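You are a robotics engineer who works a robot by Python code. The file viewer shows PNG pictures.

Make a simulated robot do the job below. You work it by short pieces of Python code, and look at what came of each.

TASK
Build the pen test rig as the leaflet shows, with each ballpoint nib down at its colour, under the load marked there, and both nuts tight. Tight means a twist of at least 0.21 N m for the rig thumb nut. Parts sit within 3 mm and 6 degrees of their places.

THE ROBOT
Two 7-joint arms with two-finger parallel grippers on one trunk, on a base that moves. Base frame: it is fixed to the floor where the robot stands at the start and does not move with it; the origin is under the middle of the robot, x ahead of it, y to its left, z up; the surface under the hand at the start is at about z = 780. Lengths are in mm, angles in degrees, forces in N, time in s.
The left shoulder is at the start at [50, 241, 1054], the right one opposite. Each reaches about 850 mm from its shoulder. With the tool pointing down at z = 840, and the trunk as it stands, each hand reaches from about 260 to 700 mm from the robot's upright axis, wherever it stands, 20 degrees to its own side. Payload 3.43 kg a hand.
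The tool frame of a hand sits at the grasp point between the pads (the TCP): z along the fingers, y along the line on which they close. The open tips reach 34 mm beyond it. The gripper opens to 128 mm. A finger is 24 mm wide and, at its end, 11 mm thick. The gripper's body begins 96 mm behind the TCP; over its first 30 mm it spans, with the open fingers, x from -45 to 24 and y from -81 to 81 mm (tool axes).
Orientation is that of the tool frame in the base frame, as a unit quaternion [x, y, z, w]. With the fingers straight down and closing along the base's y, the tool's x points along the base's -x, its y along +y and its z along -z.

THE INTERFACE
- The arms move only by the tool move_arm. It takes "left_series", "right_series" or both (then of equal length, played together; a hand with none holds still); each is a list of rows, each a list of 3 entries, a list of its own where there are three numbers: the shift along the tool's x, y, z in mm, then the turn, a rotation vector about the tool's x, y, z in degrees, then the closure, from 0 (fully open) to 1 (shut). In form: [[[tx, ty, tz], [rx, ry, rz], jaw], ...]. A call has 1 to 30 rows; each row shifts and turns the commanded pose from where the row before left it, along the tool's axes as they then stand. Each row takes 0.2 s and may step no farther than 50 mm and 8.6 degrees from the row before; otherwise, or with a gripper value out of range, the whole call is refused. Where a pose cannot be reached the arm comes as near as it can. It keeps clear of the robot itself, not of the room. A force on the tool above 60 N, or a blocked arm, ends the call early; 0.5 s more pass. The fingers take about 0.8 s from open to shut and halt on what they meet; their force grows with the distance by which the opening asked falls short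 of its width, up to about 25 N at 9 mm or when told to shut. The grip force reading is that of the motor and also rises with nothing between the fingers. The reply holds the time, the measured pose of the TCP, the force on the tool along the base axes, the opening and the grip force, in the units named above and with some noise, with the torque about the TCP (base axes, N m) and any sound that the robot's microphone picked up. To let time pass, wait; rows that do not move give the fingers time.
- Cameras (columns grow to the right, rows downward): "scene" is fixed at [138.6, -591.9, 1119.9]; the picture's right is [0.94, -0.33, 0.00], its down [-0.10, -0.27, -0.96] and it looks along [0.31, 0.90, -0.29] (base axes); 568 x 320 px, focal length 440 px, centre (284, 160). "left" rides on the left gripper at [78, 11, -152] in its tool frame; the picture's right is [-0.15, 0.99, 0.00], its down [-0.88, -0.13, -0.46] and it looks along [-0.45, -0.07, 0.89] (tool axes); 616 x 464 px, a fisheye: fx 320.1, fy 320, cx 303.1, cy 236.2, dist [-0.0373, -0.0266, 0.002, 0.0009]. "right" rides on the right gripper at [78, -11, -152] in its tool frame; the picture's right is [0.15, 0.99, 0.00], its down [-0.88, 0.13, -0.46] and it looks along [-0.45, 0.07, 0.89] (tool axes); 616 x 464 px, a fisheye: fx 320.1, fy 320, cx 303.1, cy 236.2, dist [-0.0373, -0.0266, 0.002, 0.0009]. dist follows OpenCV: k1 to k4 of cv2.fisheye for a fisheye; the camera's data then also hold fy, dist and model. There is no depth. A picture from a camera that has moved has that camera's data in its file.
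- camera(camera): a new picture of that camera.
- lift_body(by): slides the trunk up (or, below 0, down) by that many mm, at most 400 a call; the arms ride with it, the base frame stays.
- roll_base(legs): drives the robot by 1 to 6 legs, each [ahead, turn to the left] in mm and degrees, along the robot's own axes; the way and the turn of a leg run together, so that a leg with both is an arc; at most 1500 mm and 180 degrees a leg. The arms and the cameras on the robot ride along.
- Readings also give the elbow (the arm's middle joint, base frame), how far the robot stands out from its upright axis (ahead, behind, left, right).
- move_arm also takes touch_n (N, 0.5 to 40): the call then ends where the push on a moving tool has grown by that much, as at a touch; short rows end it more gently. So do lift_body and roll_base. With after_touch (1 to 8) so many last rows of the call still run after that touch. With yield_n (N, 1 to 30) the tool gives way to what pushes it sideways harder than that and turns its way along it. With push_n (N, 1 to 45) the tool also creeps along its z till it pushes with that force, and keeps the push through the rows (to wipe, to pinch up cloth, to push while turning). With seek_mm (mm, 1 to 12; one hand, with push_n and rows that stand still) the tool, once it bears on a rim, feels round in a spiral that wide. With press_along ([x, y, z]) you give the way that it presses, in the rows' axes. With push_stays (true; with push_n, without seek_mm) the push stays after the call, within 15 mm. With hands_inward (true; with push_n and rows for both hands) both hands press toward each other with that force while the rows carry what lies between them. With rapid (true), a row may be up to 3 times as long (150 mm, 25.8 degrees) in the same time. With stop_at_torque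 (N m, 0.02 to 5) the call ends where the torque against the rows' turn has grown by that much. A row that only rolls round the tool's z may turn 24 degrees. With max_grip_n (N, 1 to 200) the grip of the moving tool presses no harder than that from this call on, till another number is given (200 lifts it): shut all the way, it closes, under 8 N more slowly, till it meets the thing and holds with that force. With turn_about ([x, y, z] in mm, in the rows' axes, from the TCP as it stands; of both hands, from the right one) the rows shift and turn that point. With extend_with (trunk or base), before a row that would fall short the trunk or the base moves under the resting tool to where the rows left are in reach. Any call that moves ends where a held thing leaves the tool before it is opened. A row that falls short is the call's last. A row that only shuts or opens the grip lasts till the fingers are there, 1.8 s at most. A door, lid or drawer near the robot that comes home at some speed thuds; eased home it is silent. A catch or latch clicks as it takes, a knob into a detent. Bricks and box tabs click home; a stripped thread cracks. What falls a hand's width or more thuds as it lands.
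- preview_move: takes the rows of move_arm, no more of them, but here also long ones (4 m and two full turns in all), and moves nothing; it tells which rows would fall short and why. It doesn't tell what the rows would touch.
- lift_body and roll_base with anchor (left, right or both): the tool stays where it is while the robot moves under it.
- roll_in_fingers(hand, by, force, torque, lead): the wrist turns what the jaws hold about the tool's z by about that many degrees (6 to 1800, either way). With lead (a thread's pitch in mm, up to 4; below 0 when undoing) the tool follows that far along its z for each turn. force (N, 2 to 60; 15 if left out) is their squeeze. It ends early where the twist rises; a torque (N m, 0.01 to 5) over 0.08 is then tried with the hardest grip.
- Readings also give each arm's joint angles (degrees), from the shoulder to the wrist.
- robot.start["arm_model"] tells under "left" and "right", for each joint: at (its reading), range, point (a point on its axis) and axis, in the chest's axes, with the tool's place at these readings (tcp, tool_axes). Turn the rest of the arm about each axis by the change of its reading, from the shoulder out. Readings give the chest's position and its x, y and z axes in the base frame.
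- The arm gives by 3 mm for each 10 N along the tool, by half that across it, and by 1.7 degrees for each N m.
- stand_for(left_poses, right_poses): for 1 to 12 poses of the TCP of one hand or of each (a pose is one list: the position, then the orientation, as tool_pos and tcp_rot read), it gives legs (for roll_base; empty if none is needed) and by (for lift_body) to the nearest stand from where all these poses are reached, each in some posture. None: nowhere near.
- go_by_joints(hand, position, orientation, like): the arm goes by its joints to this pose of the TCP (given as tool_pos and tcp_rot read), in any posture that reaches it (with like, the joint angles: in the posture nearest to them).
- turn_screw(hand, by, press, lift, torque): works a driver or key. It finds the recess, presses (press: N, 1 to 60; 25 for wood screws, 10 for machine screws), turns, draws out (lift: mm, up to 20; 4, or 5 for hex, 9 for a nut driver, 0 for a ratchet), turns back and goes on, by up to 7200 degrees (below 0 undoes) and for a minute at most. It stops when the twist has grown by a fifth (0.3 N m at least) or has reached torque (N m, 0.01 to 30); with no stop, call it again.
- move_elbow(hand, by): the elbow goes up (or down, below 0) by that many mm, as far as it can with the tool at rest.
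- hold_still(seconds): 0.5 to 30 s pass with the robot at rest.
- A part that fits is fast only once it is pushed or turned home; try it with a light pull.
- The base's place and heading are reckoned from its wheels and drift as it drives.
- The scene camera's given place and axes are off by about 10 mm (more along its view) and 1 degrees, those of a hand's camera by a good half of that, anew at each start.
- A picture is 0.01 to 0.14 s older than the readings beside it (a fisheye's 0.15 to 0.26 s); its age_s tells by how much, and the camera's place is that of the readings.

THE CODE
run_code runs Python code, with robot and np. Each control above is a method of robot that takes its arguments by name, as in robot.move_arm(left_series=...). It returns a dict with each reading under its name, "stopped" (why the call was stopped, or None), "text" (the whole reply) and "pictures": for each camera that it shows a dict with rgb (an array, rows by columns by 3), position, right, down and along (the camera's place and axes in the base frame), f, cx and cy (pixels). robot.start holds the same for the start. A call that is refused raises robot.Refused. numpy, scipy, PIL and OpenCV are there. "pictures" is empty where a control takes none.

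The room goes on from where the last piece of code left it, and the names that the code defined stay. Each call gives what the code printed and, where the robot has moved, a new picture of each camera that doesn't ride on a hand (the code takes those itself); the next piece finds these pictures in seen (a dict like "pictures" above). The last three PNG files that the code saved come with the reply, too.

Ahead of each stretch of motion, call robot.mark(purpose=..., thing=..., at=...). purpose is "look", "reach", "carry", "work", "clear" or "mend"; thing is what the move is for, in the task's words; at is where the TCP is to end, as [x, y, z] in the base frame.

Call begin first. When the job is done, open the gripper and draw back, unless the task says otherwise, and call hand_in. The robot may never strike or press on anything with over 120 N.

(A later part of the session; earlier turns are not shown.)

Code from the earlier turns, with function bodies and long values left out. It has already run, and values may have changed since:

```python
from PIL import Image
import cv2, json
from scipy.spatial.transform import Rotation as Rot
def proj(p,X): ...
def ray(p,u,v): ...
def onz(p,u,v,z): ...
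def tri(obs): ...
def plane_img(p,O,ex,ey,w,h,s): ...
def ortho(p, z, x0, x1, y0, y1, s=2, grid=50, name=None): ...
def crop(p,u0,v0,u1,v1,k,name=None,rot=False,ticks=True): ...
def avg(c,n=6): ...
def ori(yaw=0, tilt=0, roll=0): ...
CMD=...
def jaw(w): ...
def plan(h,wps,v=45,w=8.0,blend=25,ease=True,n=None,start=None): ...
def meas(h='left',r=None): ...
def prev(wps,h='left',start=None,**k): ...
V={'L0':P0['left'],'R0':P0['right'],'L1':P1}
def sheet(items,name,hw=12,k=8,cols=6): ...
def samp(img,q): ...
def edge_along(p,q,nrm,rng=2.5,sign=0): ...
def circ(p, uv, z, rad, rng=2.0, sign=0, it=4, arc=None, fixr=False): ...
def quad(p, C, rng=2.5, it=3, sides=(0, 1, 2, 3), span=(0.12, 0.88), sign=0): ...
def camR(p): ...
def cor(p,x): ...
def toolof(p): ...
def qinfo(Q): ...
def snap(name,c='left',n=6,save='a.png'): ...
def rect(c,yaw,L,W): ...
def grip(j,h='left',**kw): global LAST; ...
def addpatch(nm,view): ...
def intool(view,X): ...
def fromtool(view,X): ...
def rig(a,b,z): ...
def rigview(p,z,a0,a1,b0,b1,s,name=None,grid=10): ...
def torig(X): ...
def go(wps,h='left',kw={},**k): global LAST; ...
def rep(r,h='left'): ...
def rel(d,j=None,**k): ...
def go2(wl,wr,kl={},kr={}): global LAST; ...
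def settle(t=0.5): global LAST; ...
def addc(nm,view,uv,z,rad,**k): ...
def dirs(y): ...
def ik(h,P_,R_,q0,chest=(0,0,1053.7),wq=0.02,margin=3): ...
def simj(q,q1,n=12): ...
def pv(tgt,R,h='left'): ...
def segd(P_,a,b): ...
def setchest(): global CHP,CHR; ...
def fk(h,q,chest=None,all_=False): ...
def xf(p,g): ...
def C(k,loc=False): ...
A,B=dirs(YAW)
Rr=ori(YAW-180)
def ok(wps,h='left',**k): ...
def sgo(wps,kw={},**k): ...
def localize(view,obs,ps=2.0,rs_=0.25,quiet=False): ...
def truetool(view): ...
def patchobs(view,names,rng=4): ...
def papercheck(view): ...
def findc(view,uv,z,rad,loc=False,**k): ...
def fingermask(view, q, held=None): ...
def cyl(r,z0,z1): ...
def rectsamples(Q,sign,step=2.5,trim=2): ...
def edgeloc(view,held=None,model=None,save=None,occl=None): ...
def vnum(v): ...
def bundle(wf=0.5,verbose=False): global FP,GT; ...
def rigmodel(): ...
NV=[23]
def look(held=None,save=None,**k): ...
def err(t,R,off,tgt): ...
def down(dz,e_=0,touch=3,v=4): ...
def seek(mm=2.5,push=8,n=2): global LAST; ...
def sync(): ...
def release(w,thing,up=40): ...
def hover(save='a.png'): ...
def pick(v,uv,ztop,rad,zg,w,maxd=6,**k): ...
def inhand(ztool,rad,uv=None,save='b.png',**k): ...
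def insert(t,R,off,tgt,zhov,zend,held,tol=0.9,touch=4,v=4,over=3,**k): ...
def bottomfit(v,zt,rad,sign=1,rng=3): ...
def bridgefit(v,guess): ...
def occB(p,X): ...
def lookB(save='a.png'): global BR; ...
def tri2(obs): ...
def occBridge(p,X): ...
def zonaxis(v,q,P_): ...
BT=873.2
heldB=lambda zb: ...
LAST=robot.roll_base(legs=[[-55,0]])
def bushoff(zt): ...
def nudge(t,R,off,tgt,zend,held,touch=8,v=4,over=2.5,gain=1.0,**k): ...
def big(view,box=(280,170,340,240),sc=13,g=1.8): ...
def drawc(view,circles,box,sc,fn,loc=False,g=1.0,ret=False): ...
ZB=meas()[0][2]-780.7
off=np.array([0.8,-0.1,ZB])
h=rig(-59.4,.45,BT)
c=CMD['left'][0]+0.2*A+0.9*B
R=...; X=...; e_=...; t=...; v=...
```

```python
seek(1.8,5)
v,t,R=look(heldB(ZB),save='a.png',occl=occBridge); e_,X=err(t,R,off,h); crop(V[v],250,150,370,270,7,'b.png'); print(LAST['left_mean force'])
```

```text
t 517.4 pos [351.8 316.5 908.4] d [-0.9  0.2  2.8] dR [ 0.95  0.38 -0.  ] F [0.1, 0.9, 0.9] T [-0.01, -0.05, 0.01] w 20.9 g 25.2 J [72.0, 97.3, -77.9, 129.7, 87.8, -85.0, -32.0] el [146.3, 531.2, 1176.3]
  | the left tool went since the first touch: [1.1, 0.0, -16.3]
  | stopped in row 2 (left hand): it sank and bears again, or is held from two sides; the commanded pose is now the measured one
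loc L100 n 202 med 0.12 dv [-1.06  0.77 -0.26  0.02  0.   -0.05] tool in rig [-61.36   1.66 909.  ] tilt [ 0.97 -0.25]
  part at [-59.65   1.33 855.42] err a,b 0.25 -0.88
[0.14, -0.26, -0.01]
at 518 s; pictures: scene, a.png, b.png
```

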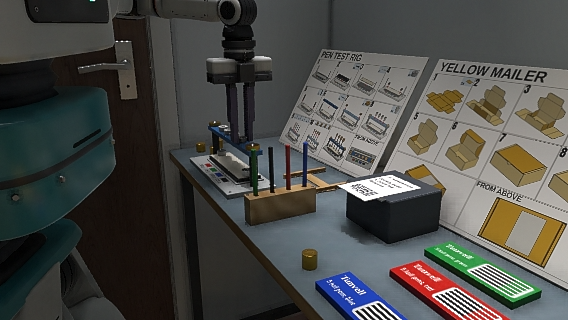

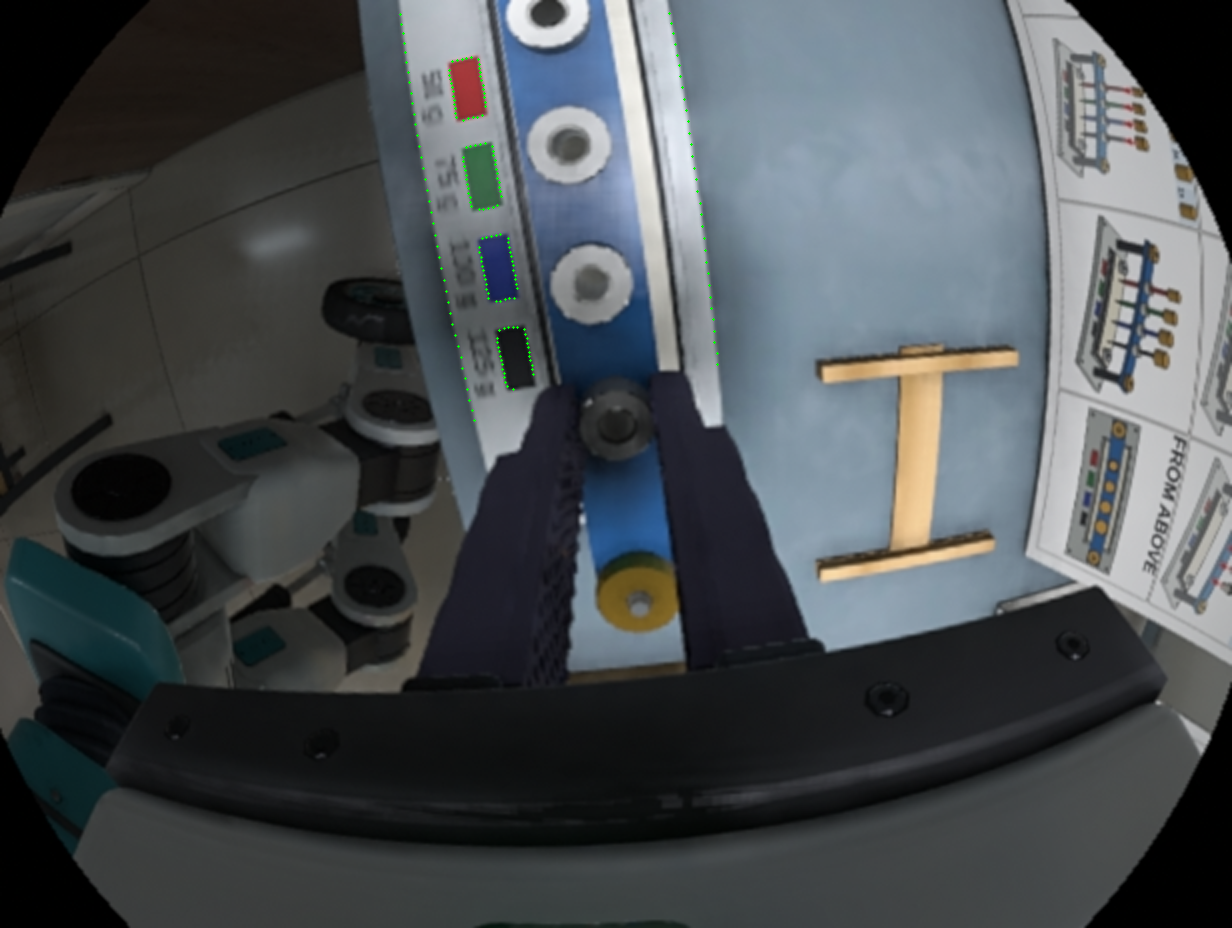

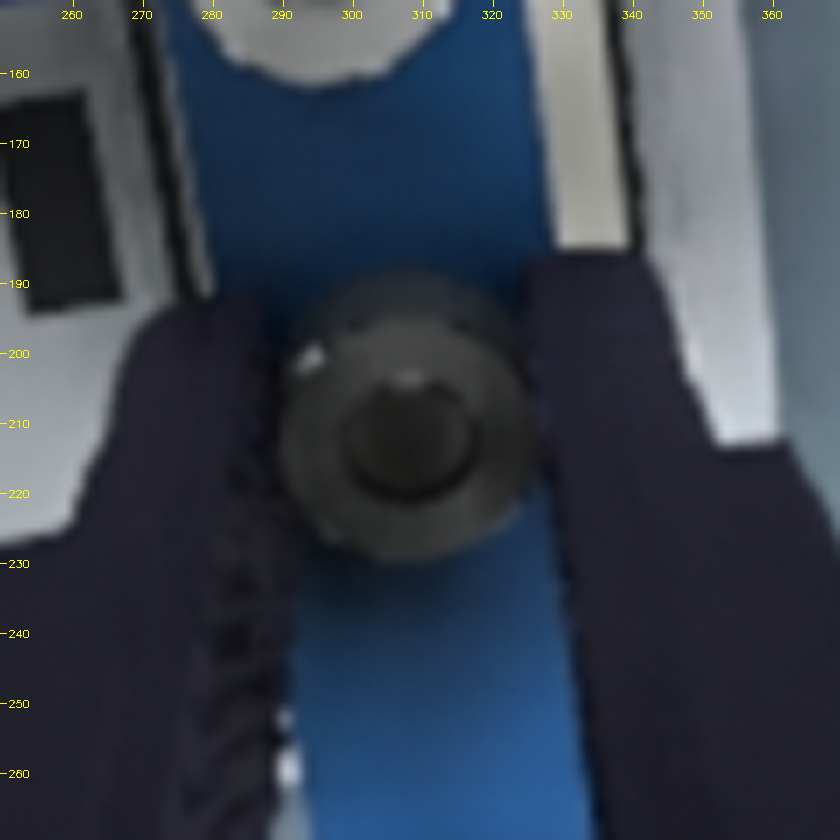

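```python
crop(V['L91'],95,90,275,190,7,'a.png'); crop(V['L91'],275,85,445,165,7,'b.png'); crop(V['L80'],5,175,215,290,6,'c.png')
```

```text
at 518 s; pictures: a.png, b.png, c.png
```

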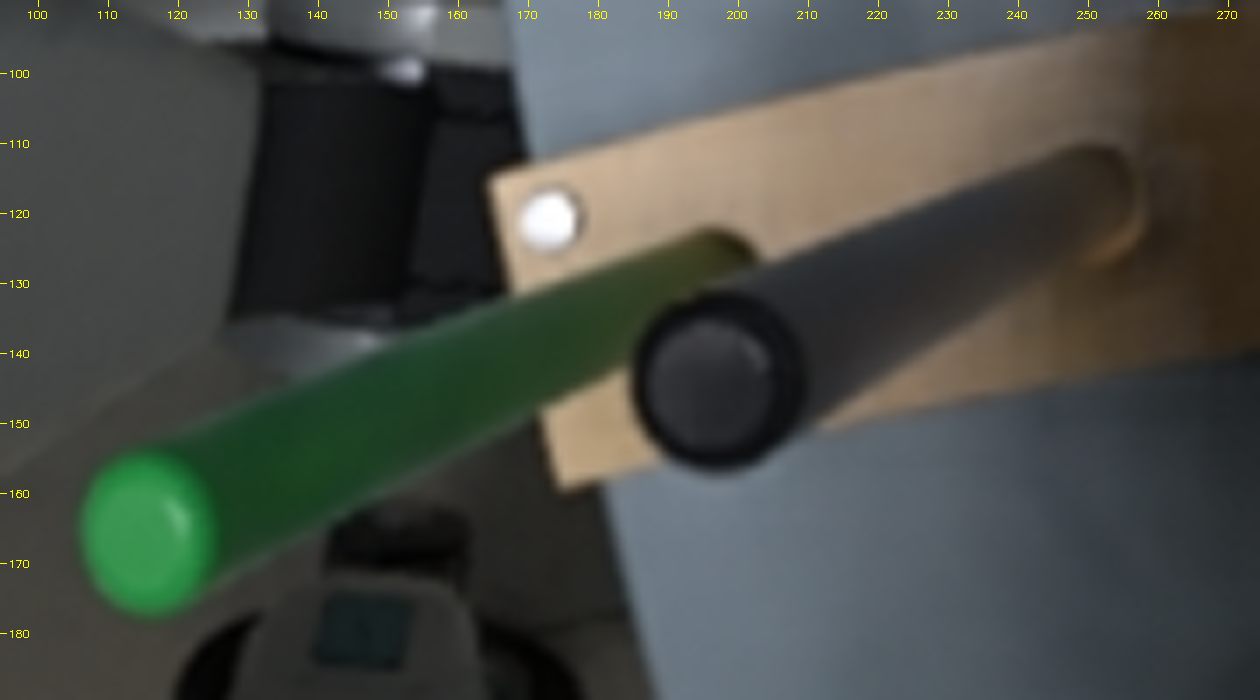

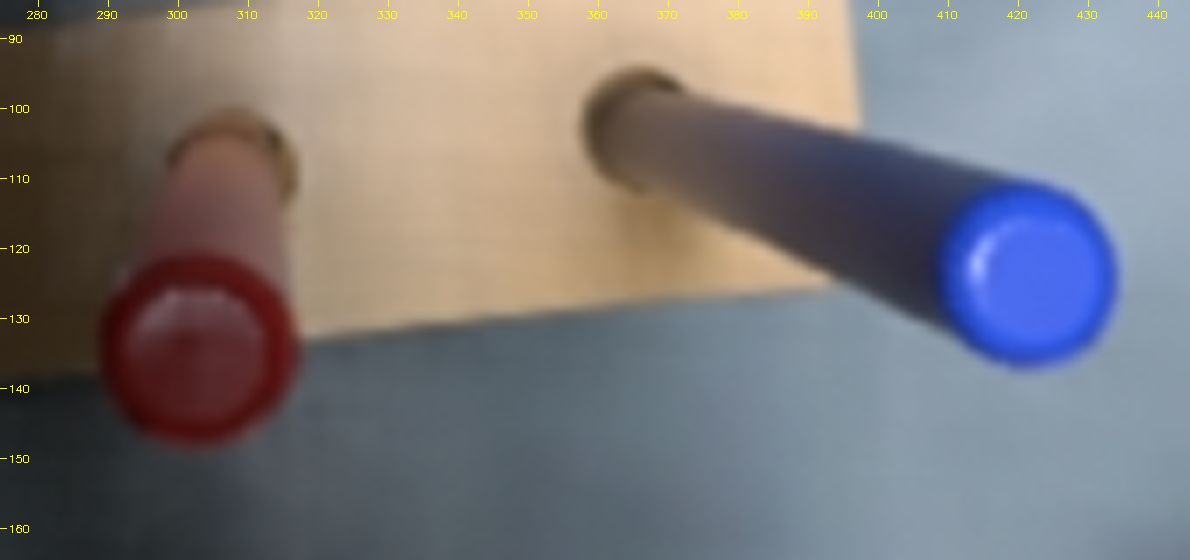

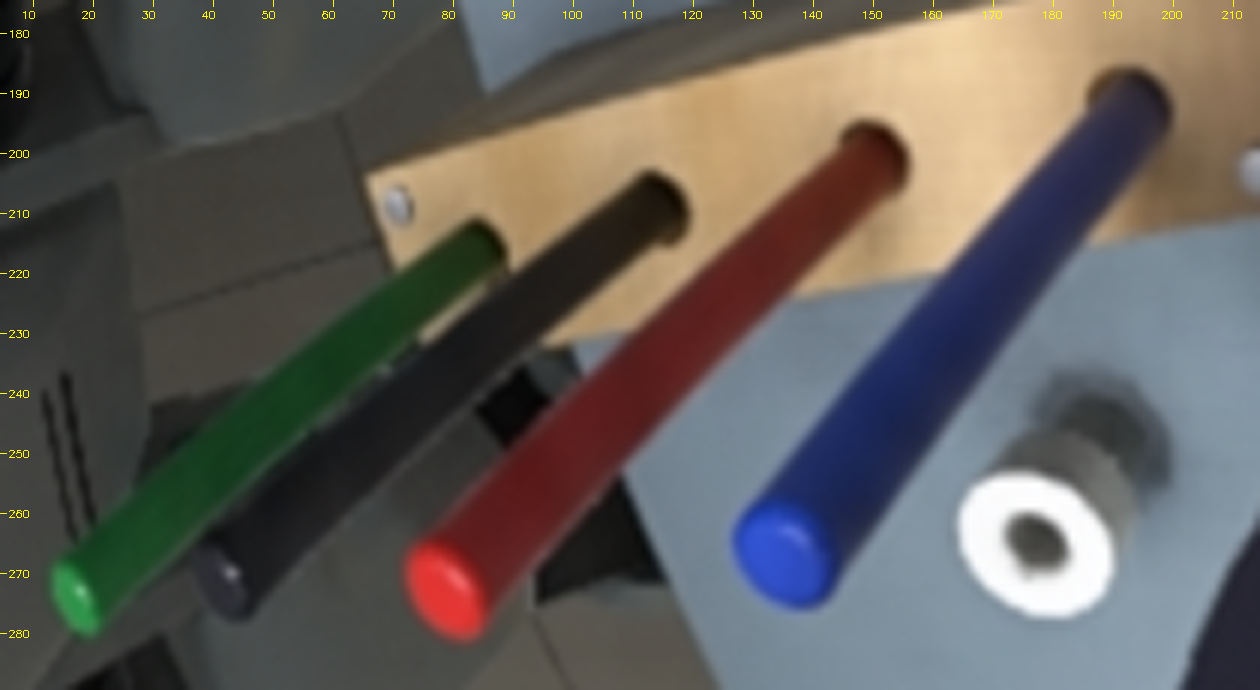

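```python
p1,p2=C('L91'),C('L80')
tops={'pg':((115.8,165.8),(18.3,272.2)),'pk':((197.2,144.0),(42.2,270.5)),'pr':((303.1,134.8),(79.0,272.9)),'pb':((421.7,123.9),(135.2,267.0))}
holes={'pg':((196.8,130.0),(84.0,217.0)),'pk':((250.2,118.5),(113.5,209.3)),'pr':((308,108.8),(150.2,201.2)),'pb':((366.2,103.0),(193,192.6))}
PEN={}
for k in tops:
    X,e=tri([(p1,*tops[k][0]),(p2,*tops[k][1])]); Y,e2=tri([(p1,*holes[k][0]),(p2,*holes[k][1])])
    T_=onz(p1,*tops[k][0],912.5); H_=onz(p1,*holes[k][0],835.5); d=T_-H_
    print(k,X.round(1),e,Y.round(1),e2,'top-hole a,b',round(d@A,2),round(d@B,2), T_.round(1),H_.round(1))
    q_,r_,e_=circ(p1,tops[k][0],912.5,4,rng=2); print('  r',r_,q_)
    PEN[k]=(T_,H_)
```

```text
pg [318.6 109.  909.6] [array([0.8, 1.2]), array([-0.5, -0.7])] [324.3 108.9 831.6] [array([0.4, 0.6]), array([-0.3, -0.5])] top-hole a,b 1.01 -5.01 [320.4 110.1 912.5] [325.5 109.7 835.5]
  r 4.109810326149347 [114.90838998 166.19696443]
pk [352.8 113.6 911.8] [array([0.7, 1.2]), array([-0.5, -0.7])] [355.7 112.9 831. ] [array([0.3, 0.6]), array([-0.3, -0.4])] top-hole a,b 0.92 -3.39 [352.8 114.1 912.5] [356.3 113.7 835.5]
  r 4.217743622038503 [197.06392117 144.1249563 ]
pr [385.7 114.9 913. ] [array([0.7, 1.3]), array([-0.5, -0.8])] [387.5 116.8 830.2] [array([0.5, 1. ]), array([-0.5, -0.8])] top-hole a,b -2.36 -2.02 [385.5 115.2 912.5] [387.2 117.8 835.5]
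  r 4.148247646242316 [302.79961936 134.37352495]
pb [421.4 119.5 913.6] [array([0.4, 0.9]), array([-0.4, -0.7])] [419.3 120.7 830.2] [array([0.4, 0.8]), array([-0.4, -0.7])] top-hole a,b -2.18 3.34 [421.6 119.7 912.5] [418.1 121.4 835.5]
  r 4.1713894651383825 [421.96982745 124.00061363]
at 518 s; pictures: none, as the robot has not moved
```

```python
for k in tops:
    T_=onz(p1,*tops[k][0],912.3); H_=onz(p1,*holes[k][0],830.5); d=T_-H_; L=np.linalg.norm(d[:2]); ln=d[:2]*(1-.8/L)/d[2]
    PEN[k]=(T_,H_,ln); print(k,T_.round(1),H_.round(1),'a,b',round(d@A,2),round(d@B,2),'lean a',np.degrees(ln@A[:2]).round(2),'b',np.degrees(ln@B[:2]).round(2))
def leanR(la,lb=0,R0=None):
    # tool whose up direction leans by la deg toward +A and lb toward +B
    up=np.array([0,0,1.])+np.tan(np.radians(la))*A+np.tan(np.radians(lb))*B; up/=np.linalg.norm(up)
    ax=np.cross([0,0,1.],up); s=np.linalg.norm(ax)
    return (Rot.from_rotvec(ax/s*np.arcsin(s)) if s>1e-9 else Rot.identity())*(R0 or Rr)
def penpose(k,z):
    T_,H_,ln=PEN[k]; la=np.degrees(ln@A[:2]); P=T_+A*(z-T_[2])*(ln@A[:2]); P=P+B*((H_-T_)@B)*.75; P[2]=z; return P,leanR(la)
release(34,"bushing",25)
P,Rp=penpose('pr',958); c=CMD['left'][0]; print(P)
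robot.mark(purpose="reach",thing="red ballpoint",at=list(penpose('pr',915)[0]))
wps=[(c+[0,0,30],None,None),(np.r_[376,165,966],Rp,jaw(20)),(P-[0,1.5,0],Rp,jaw(20))]
sgo(wps,v=42,blend=22)
v=hover(); X,q=findc(v,proj(C(v),PEN['pr'][0]),912.3,4.15,rng=4)
drawc(v,[(X,4.15),(PEN['pr'][1],5)],(270,120,350,230),8,'b.png',g=1.5)
```

```text
pg [320.2 110.1 912.3] [323.7 109.2 830.5] a,b 1.33 -3.3 lean a 0.72 b -1.79
pk [352.8 114.1 912.3] [355.4 113.2 830.5] a,b 1.24 -2.52 lean a 0.62 b -1.26
pr [385.5 115.1 912.3] [387.2 117.4 830.5] a,b -2.05 -1.99 lean a -1.03 b -1.0
pb [421.7 119.7 912.3] [419.  121.2 830.5] a,b -1.87 2.53 lean a -0.98 b 1.32
t 518.5 pos [351.8 316.5 908.4] d [-0.9  0.2  2.8] dR [ 0.95  0.38 -0.  ] F [0.0, -0.9, 0.1] T [0.02, 0.04, -0.02] w 34.1 g 0.0 J [72.0, 97.3, -77.9, 129.7, 87.8, -85.0, -32.0] el [146.3, 531.2, 1176.3]
[387.05800091 114.51987258 958.        ]
t 520.7 pos [385.9 112.1 959.6] d [-1.2 -0.9  1.6] dR [0.34 0.2  0.16] F [0.2, 0.5, 0.3] T [-0.02, 0.03, 0.02] w 19.9 g 0.1 J [80.1, 53.6, -72.8, 119.6, 89.5, -102.4, 0.3] el [331.7, 394.8, 1138.2]
L101 [386.3 113.8 958.8]
circle [306.1 201.2] r 4.13 e 0.1 [384.83 114.23 912.3 ] tool [-0.69 -1.43 46.49]
at 521 s; pictures: scene, a.png, b.png
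```

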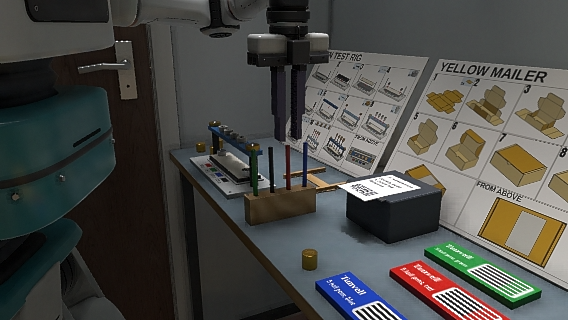

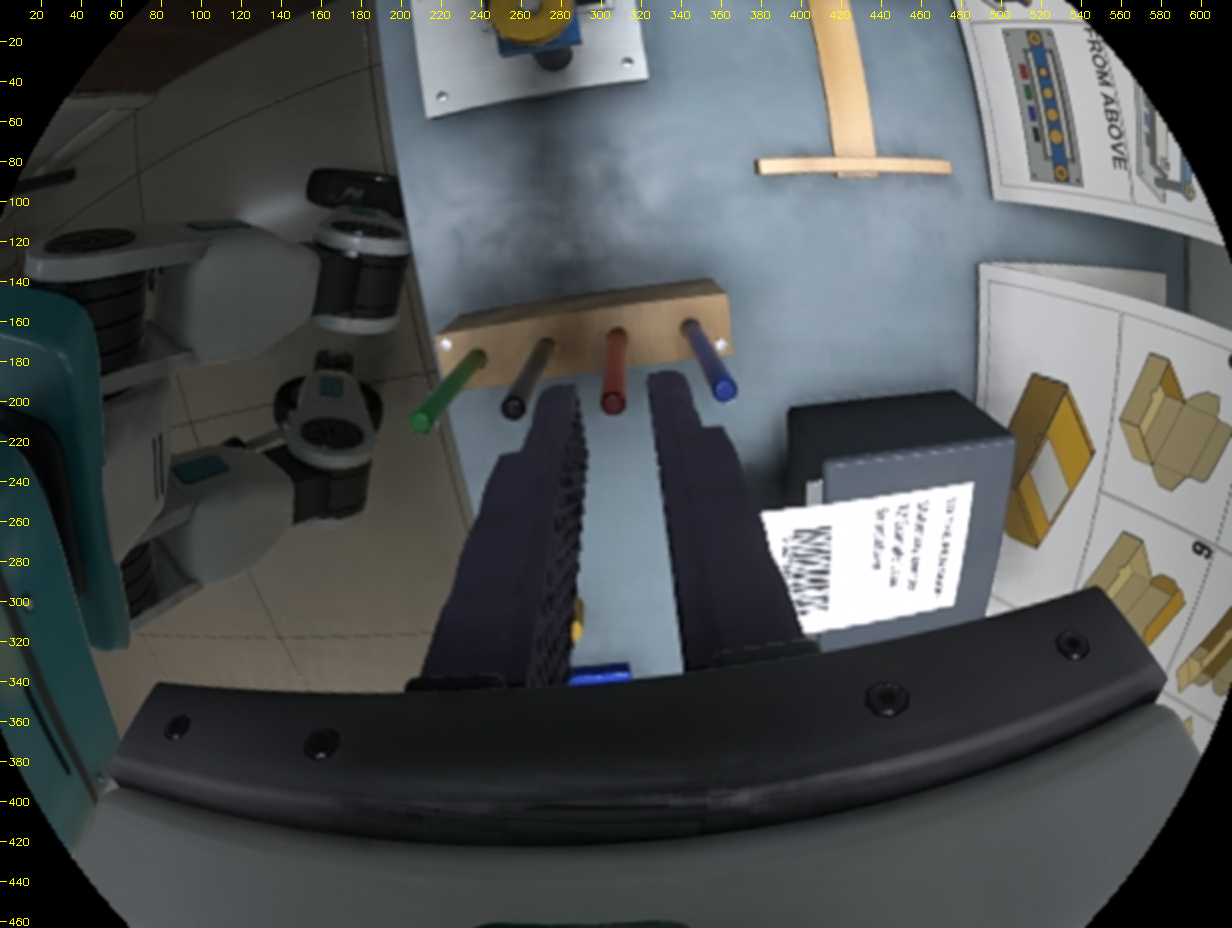

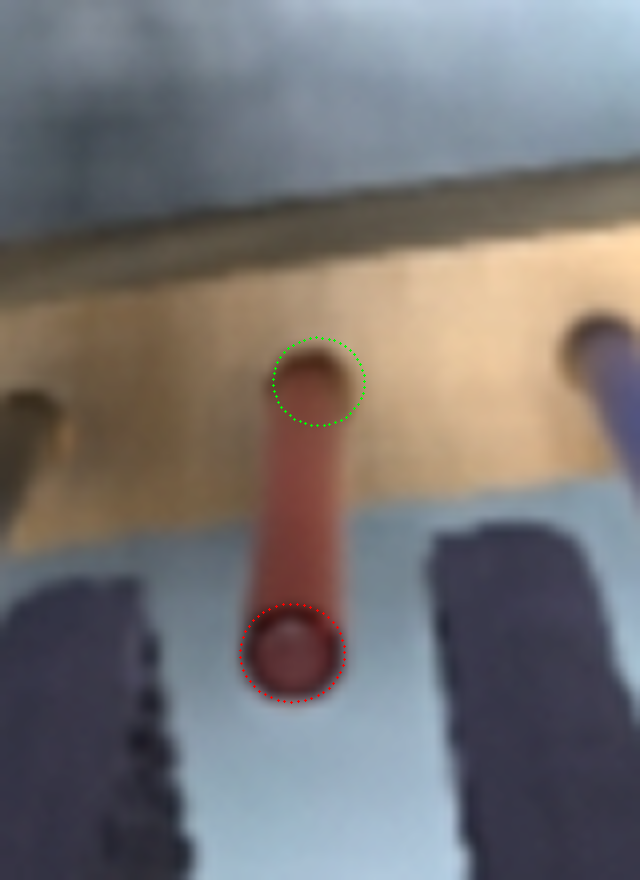

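```python
def pengrip(v,X,k,zt=3.5):
    t,R=toolof(V[v]); o=R.inv().apply(X-t); T_,H_,ln=PEN[k]; want=((T_-H_)@B)*.75
    Rc=CMD['left'][1]; d=np.array([o[0],o[1]-want,0]); print('corr',d.round(2)); assert np.linalg.norm(d)<5
    c=CMD['left'][0]+Rc.apply(d); dz=o[2]-zt
    go([(c+Rc.apply([0,0,dz*.3]),None,jaw(18)),(c+Rc.apply([0,0,dz]),None)],v=16,blend=5)
    grip(1.0); settle()
def peninhand(zt=3.5):
    v='L%d'%NV[0]; NV[0]+=1; p=snap(v,save=None); t,R=toolof(V[v]); X=t+R.apply([0,0,zt]); print(v,t.round(1),proj(p,X).round(1)); return v
robot.mark(purpose="reach",thing="red ballpoint",at=list(penpose('pr',915.8)[0]))
pengrip(v,X,'pr')
v=peninhand(); t,R=toolof(V[v])
drawc(v,[(t+R.apply([0,0,t[2]-912.3]),4.15),(t+R.apply([0,0,t[2]-830.5]),4.15)],(270,150,350,260),8,'b.png',g=2)
```

```text
corr [-0.69  0.06  0.  ]
t 522.6 pos [386.8 113.4 914.6] d [-0.3  0.3 -0.4] dR [0.34 0.2  0.16] F [-0.2, 0.6, -0.4] T [0.01, 0.04, 0.01] w 17.9 g 0.1 J [75.0, 54.2, -75.5, 119.9, 83.5, -97.8, -0.5] el [327.9, 399.5, 1118.8]
t 523.3 pos [387.  113.5 914.5] d [-0.1  0.4 -0.5] dR [0.42 0.12 0.16] F [0.1, -1.1, -0.1] T [0.02, -0.04, 0.01] w 7.2 g 24.8 J [75.0, 54.2, -75.5, 119.9, 83.4, -97.7, -0.5] el [327.9, 399.5, 1118.8]
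L102 [387.3 113.6 914.6] [308.4 229.3]
at 524 s; pictures: scene, b.png
```

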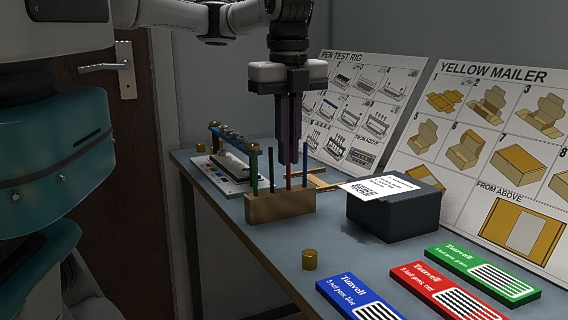

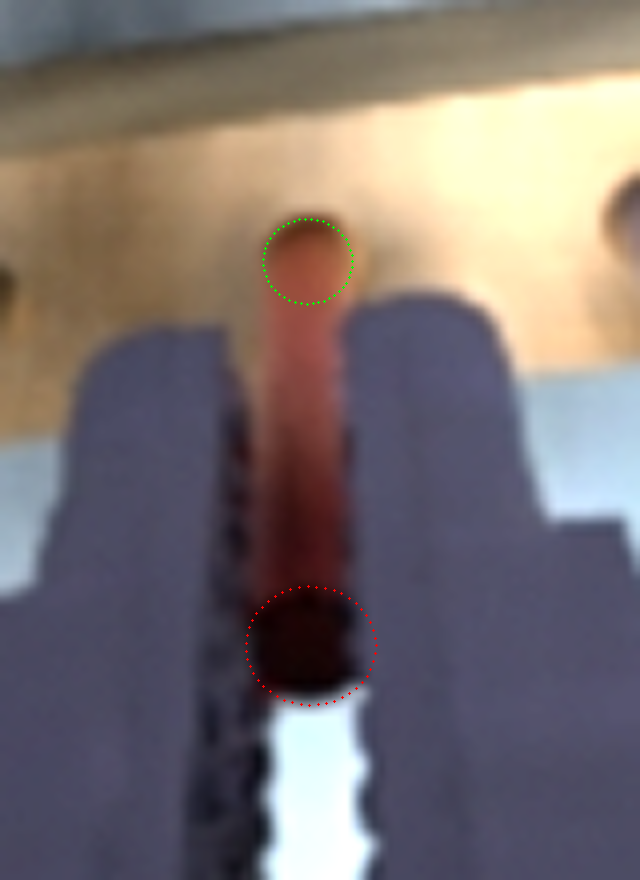

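```python
FT=BT+12
BU={60:rig(60.0,.4,FT),20:rig(20.2,.3,FT),-20:rig(-19.4,.2,FT),-60:rig(-59.6,.6,FT)}
ZN=132.5
heldP=lambda: cyl(5.5,0,ZN+1)
def pencarry(a,name):
    h=BU[a]; c=CMD['left'][0]; up=-CMD['left'][1].apply([0,0,1])
    robot.mark(purpose="carry",thing=name,at=[h[0],h[1],805+ZN])
    go([(c+up*62,None)],v=24,kw={}) if False else None
    wps=[(c+up*85,None),(np.r_[c[:2]+[-3,55],1040],Rr),(rig(a-30,1,1042),Rr),(np.r_[h[:2],FT+ZN+9],Rr)]
    sgo(wps,v=36,blend=22)
    v,t,R=look(heldP(),save='a.png',occl=occBridge); e_,X=err(t,R,[0,0,ZN],h)
    return v,t,R
v,t,R=pencarry(60,"red ballpoint")
drawc(v,[(BU[60],4.7),(t+R.apply([0,0,ZN]),.5),(t+R.apply([0,0,ZN-14]),4.15),(BU[60],10.85)],(285,135,335,195),14,'b.png',loc=True,g=1.3)
```

```text
t 527.1 pos [ 335.6  435.3 1031.3] d [ 0.4 -1.6  4.6] dR [ 0.96  0.22 -0.16] F [-0.7, 0.4, 0.9] T [-0.01, 0.0, -0.01] w 7.2 g 25.0 J [77.6, 112.9, -61.1, 117.9, 101.9, -103.6, -57.4] el [66.1, 538.8, 1194.0]
loc L103 n 123 med 0.16 dv [-1.52  1.08 -1.26  0.03 -0.07 -0.04] tool in rig [ 5.86400e+01 -1.60000e-01  1.03165e+03] tilt [ 1.   -0.04]
  part at [ 6.0960e+01 -2.5000e-01  8.9917e+02] err a,b -0.96 0.65
at 528 s; pictures: scene, a.png, b.png
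```

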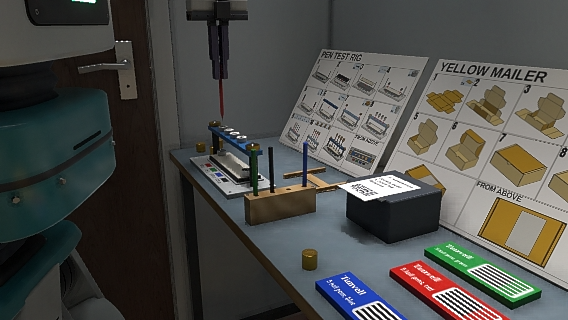

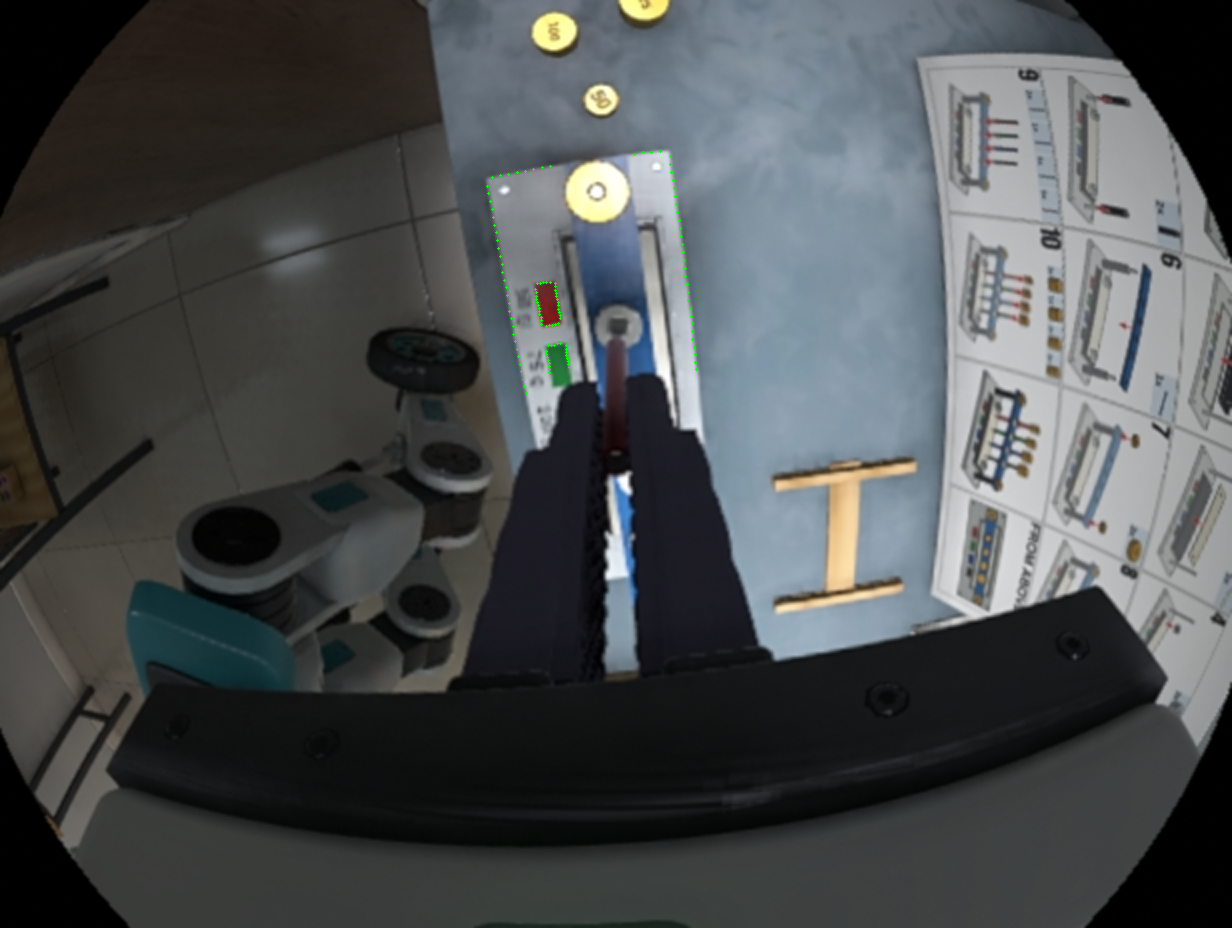

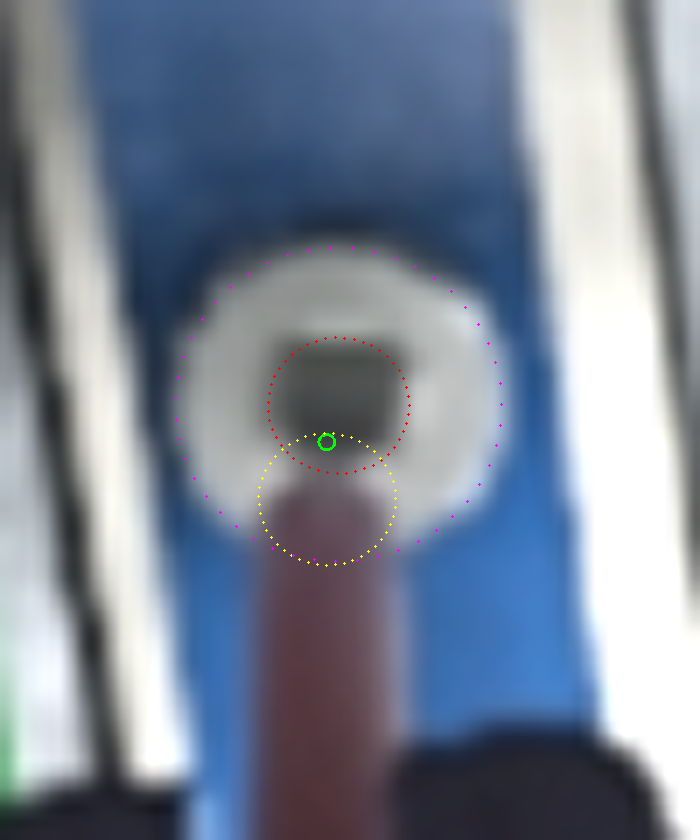

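```python
CMD['left'][1]=Rot.from_rotvec(np.radians([0.95,0.3,0]))*CMD['left'][1]; CMD['left'][0]=CMD['left'][0]+[-0.9,0.2,2.8]
ps=snap('S20','scene',n=24,save=None)
drawc('S20',[(t+R.apply([0,0,ZN]),.1),(t+R.apply([0,0,ZN-14]),4.15),(BU[60],10.85),(t+R.apply([0,0,34]),12)],(200,70,250,145),12,'a.png',g=2.0)
snap('L104',n=20,save=None); NV[0]=105; t,R=edgeloc('L104',held=heldP(),occl=occBridge)
Image.fromarray(big('L104',(290,145,330,245),9,1.6)).save('b.png')
for z in (3,34,60,84,100,110,118,125,132): print(z,proj(C('L104',True),t+R.apply([4.15,0,z])).round(1),proj(C('L104',True),t+R.apply([0,0,z])).round(1))
```

```text
loc L104 n 123 med 0.14 dv [-1.51  1.1  -1.28  0.03 -0.07 -0.04] tool in rig [ 5.86400e+01 -1.60000e-01  1.03167e+03] tilt [ 1.   -0.04]
3 [307.2 222.5] [308.4 229.8]
34 [307.2 200.8] [308.2 207.2]
60 [307.2 187.1] [308.1 192.9]
84 [307.2 177. ] [308.  182.3]
100 [307.2 171.3] [307.9 176.3]
110 [307.2 168.1] [307.9 172.9]
118 [307.2 165.7] [307.9 170.3]
125 [307.2 163.7] [307.9 168.2]
132 [307.2 161.8] [307.8 166.2]
at 528 s; pictures: a.png, b.png
```

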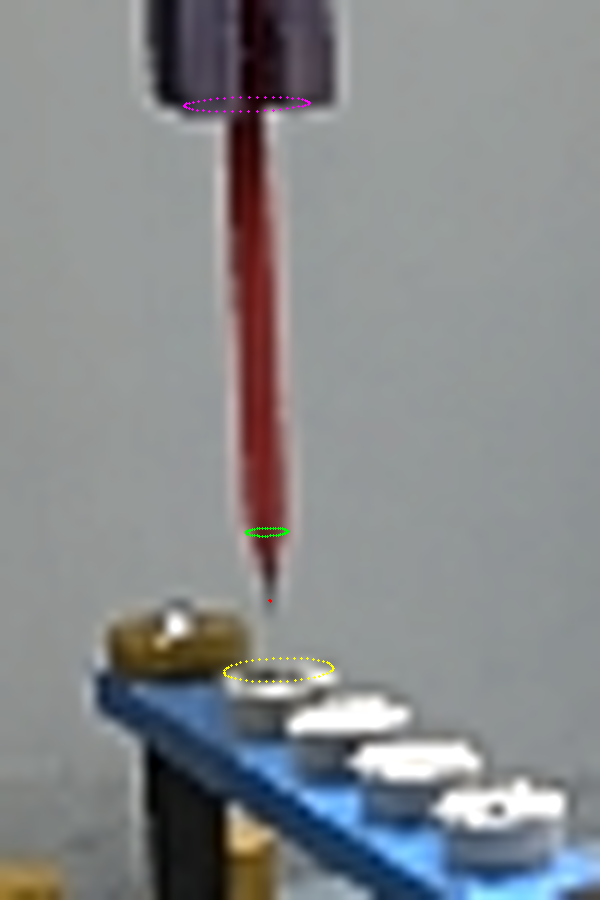

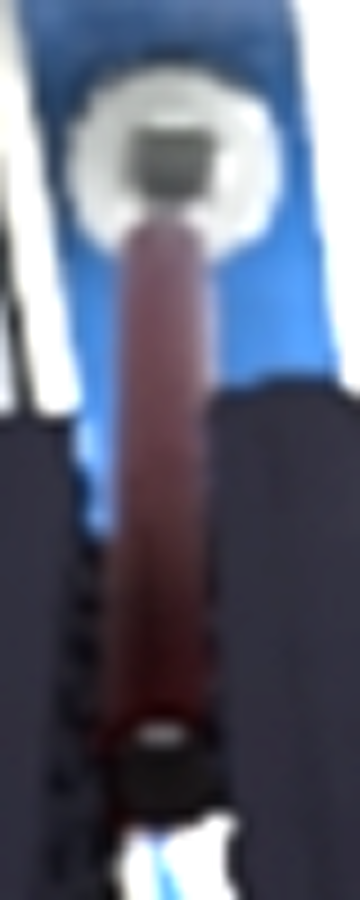

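```python
offP=np.array([-1.2,0,ZN])
e_,X=err(t,R,offP,BU[60])
c=CMD['left'][0]+0.8*A+0.6*B; dz=X[2]-805+2.5
go([(c-[0,0,8],None),(c-[0,0,dz],None)],v=5,blend=0,ease=False,kw=dict(touch_n=4))
v,t,R=look(heldP(),save='a.png',occl=occBridge); e_,X=err(t,R,offP,BU[60]); print(LAST['left_mean force'])
ps=snap('S21','scene',n=12,save=None); crop(V['S21'],190,90,280,205,8,'b.png')
```

```text
part at [ 5.9760e+01 -2.5000e-01  8.9916e+02] err a,b 0.24 0.65
t 532.2 pos [335.3 435.2 939.5] d [ 0.5 -2.7  0. ] dR [-0.23 -0.17 -0.  ] F [0.7, -0.6, -0.2] T [0.03, -0.01, 0.0] w 7.2 g 25.2 J [72.6, 115.3, -76.1, 121.2, 94.8, -85.0, -58.3] el [55.8, 538.0, 1203.2]
  | stopped in row 20 (left hand): the force on the tool changed by as much as was asked; the commanded pose now lies on the row's line, as far along as the tool got
loc L105 n 96 med 0.16 dv [-1.37  1.58 -0.3   0.03 -0.09  0.07] tool in rig [ 5.8960e+01 -5.0000e-02  9.4005e+02] tilt [ 0.74 -0.08]
  part at [ 5.9490e+01 -2.3000e-01  8.0755e+02] err a,b 0.51 0.63
[-0.01, 0.1, 0.22]
at 533 s; pictures: scene, a.png, b.png
```

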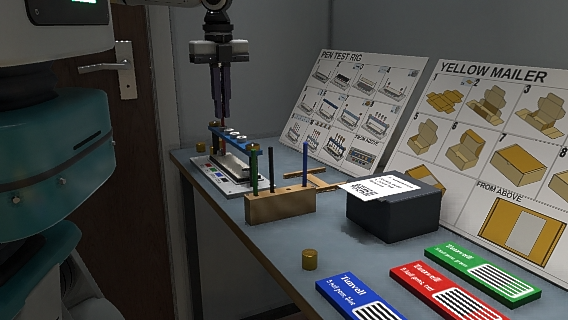

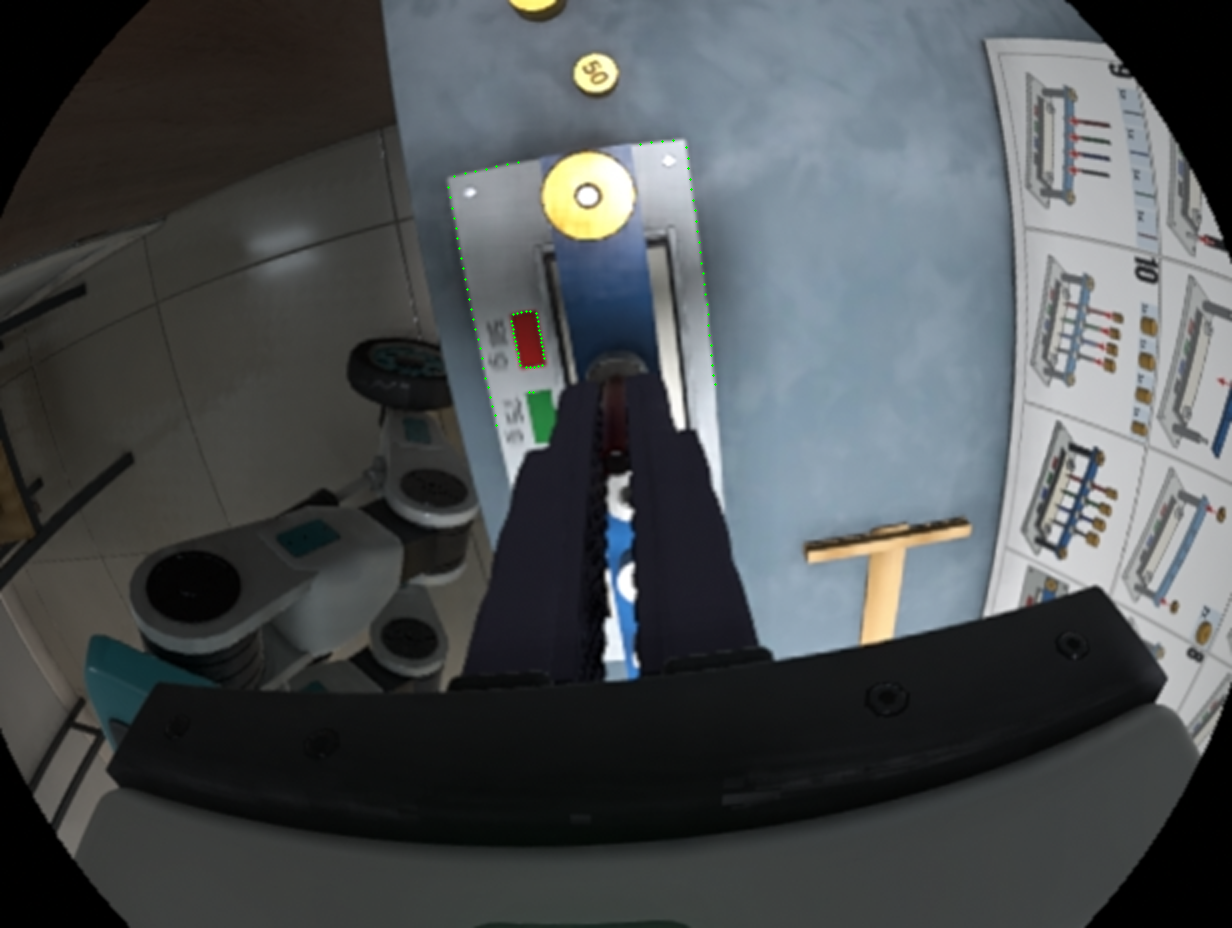

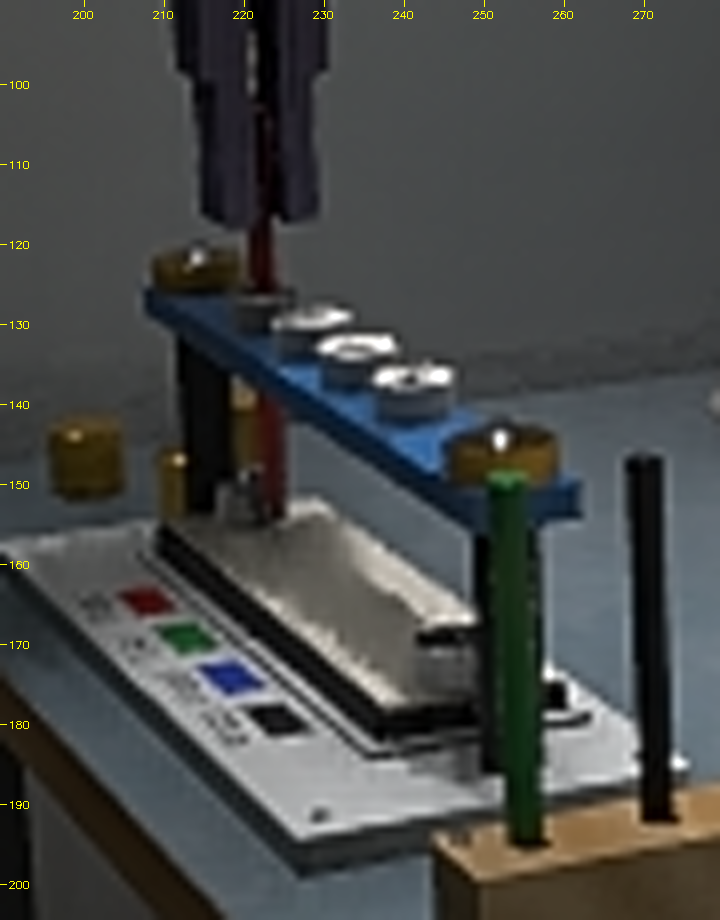

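```python
ps=snap('S22','scene',n=30,save=None)
p=C('S22')
x0,y0,x1,y1=200,135,270,195; sc=16
im=cv2.resize(np.clip(p['rgb'][y0:y1,x0:x1].astype(float)*1.25,0,255).astype(np.uint8),None,fx=sc,fy=sc,interpolation=cv2.INTER_CUBIC).copy()
im0=im.copy()
def dots(P,col):
    for u in proj(p,np.array(P)): cv2.circle(im,(int((u[0]-x0+.5)*sc),int((u[1]-y0+.5)*sc)),2,col,-1)
dots([rig(60,0,z) for z in (805,810,815,820,825,830)],(0,255,0))
dots([rig(a,b,805) for a in np.arange(-100,101,10) for b in (-20,0,20)],(255,0,0))
dots([rig(85+9*np.cos(u),9*np.sin(u),z) for u in np.linspace(0,6.28,12) for z in (816,)],(0,255,255))
Image.fromarray(im).save('a.png'); Image.fromarray(im0).save('b.png')
```

```text
at 533 s; pictures: a.png, b.png
```

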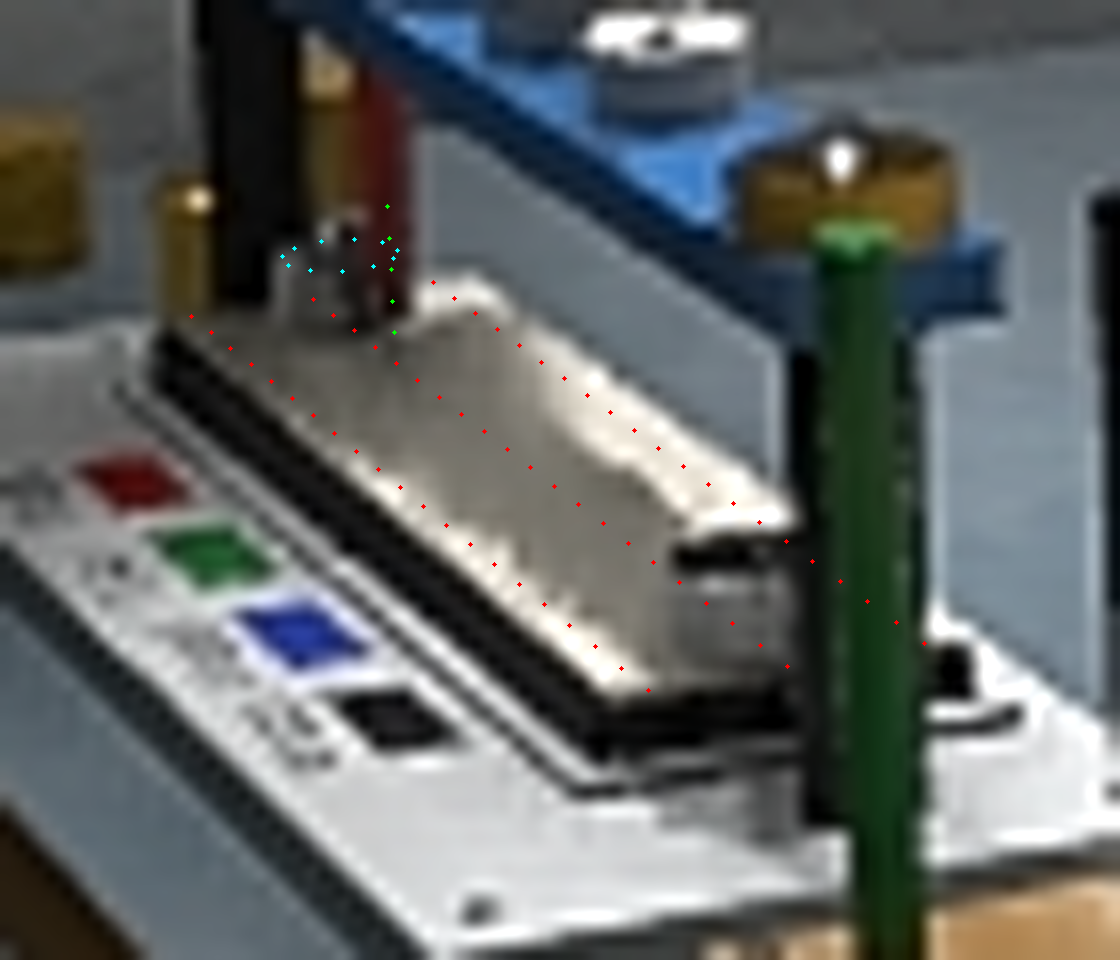

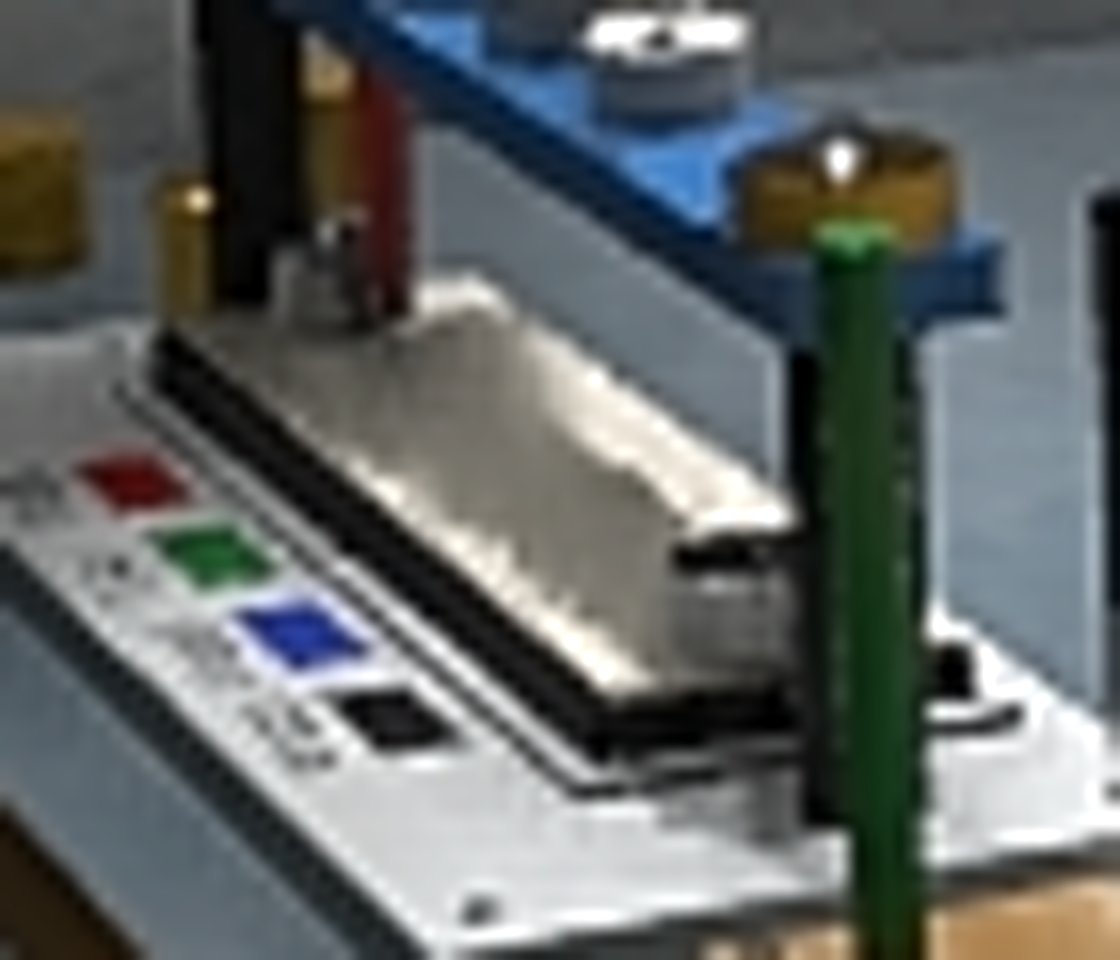

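```python
ZN=134.3
def penfetch(k,name):
    c=CMD['left'][0]; P,Rp=penpose(k,958)
    robot.mark(purpose="reach",thing=name,at=list(penpose(k,915)[0]))
    wps=[(c-32*A+[0,0,16],None,None),(np.r_[P[:2]+[0,50],968],Rp,jaw(20)),(P-[0,1.0,0],Rp,jaw(20))]
    sgo(wps,v=40,blend=12)
    v=hover(); X,q=findc(v,proj(C(v),PEN[k][0]),912.3,4.15,rng=4)
    drawc(v,[(X,4.15),(PEN[k][1]+(X-PEN[k][0]),5)],(270,120,350,230),8,'b.png',g=1.5); return v,X
release(22,"red ballpoint",16)
v=hover(save=None); t,R=edgeloc(v,held=heldP(),occl=occBridge)
drawc(v,[(rig(60,.4,937.5),4.15),(BU[60],10.85)],(270,160,350,250),8,'c.png',loc=True,g=2)
v,X=penfetch('pg',"green ballpoint")
```

```text
t 533.5 pos [335.2 435.3 939.5] d [ 0.4 -2.6  0. ] dR [-0.23 -0.17 -0.  ] F [0.2, 0.0, 0.4] T [0.0, -0.02, 0.01] w 22.2 g 0.0 J [72.6, 115.3, -76.1, 121.2, 94.8, -85.0, -58.3] el [57.3, 536.9, 1199.8]
L106 [336.5 437.1 939.1]
loc L106 n 89 med 0.17 dv [-1.41  1.59 -0.4   0.01 -0.08  0.05] tool in rig [ 5.9060e+01 -7.0000e-02  9.4017e+02] tilt [ 0.73 -0.09]
t 536.5 pos [323.3 107.6 959.9] d [ 0.7 -2.4  1.9] dR [-0.16 -0.21  0.16] F [0.7, -0.3, 0.2] T [-0.01, -0.04, -0.02] w 20.2 g 0.2 J [76.8, 55.1, -68.0, 133.0, 91.7, -102.4, 11.9] el [324.5, 403.3, 1125.8]
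L107 [323.1 109.6 959.8]
circle [304.5 196.8] r 4.19 e 0.13 [321.1 110.7 912.3] tool [ 2.08 -2.03 47.44]
at 537 s; pictures: scene, c.png, a.png, b.png
```

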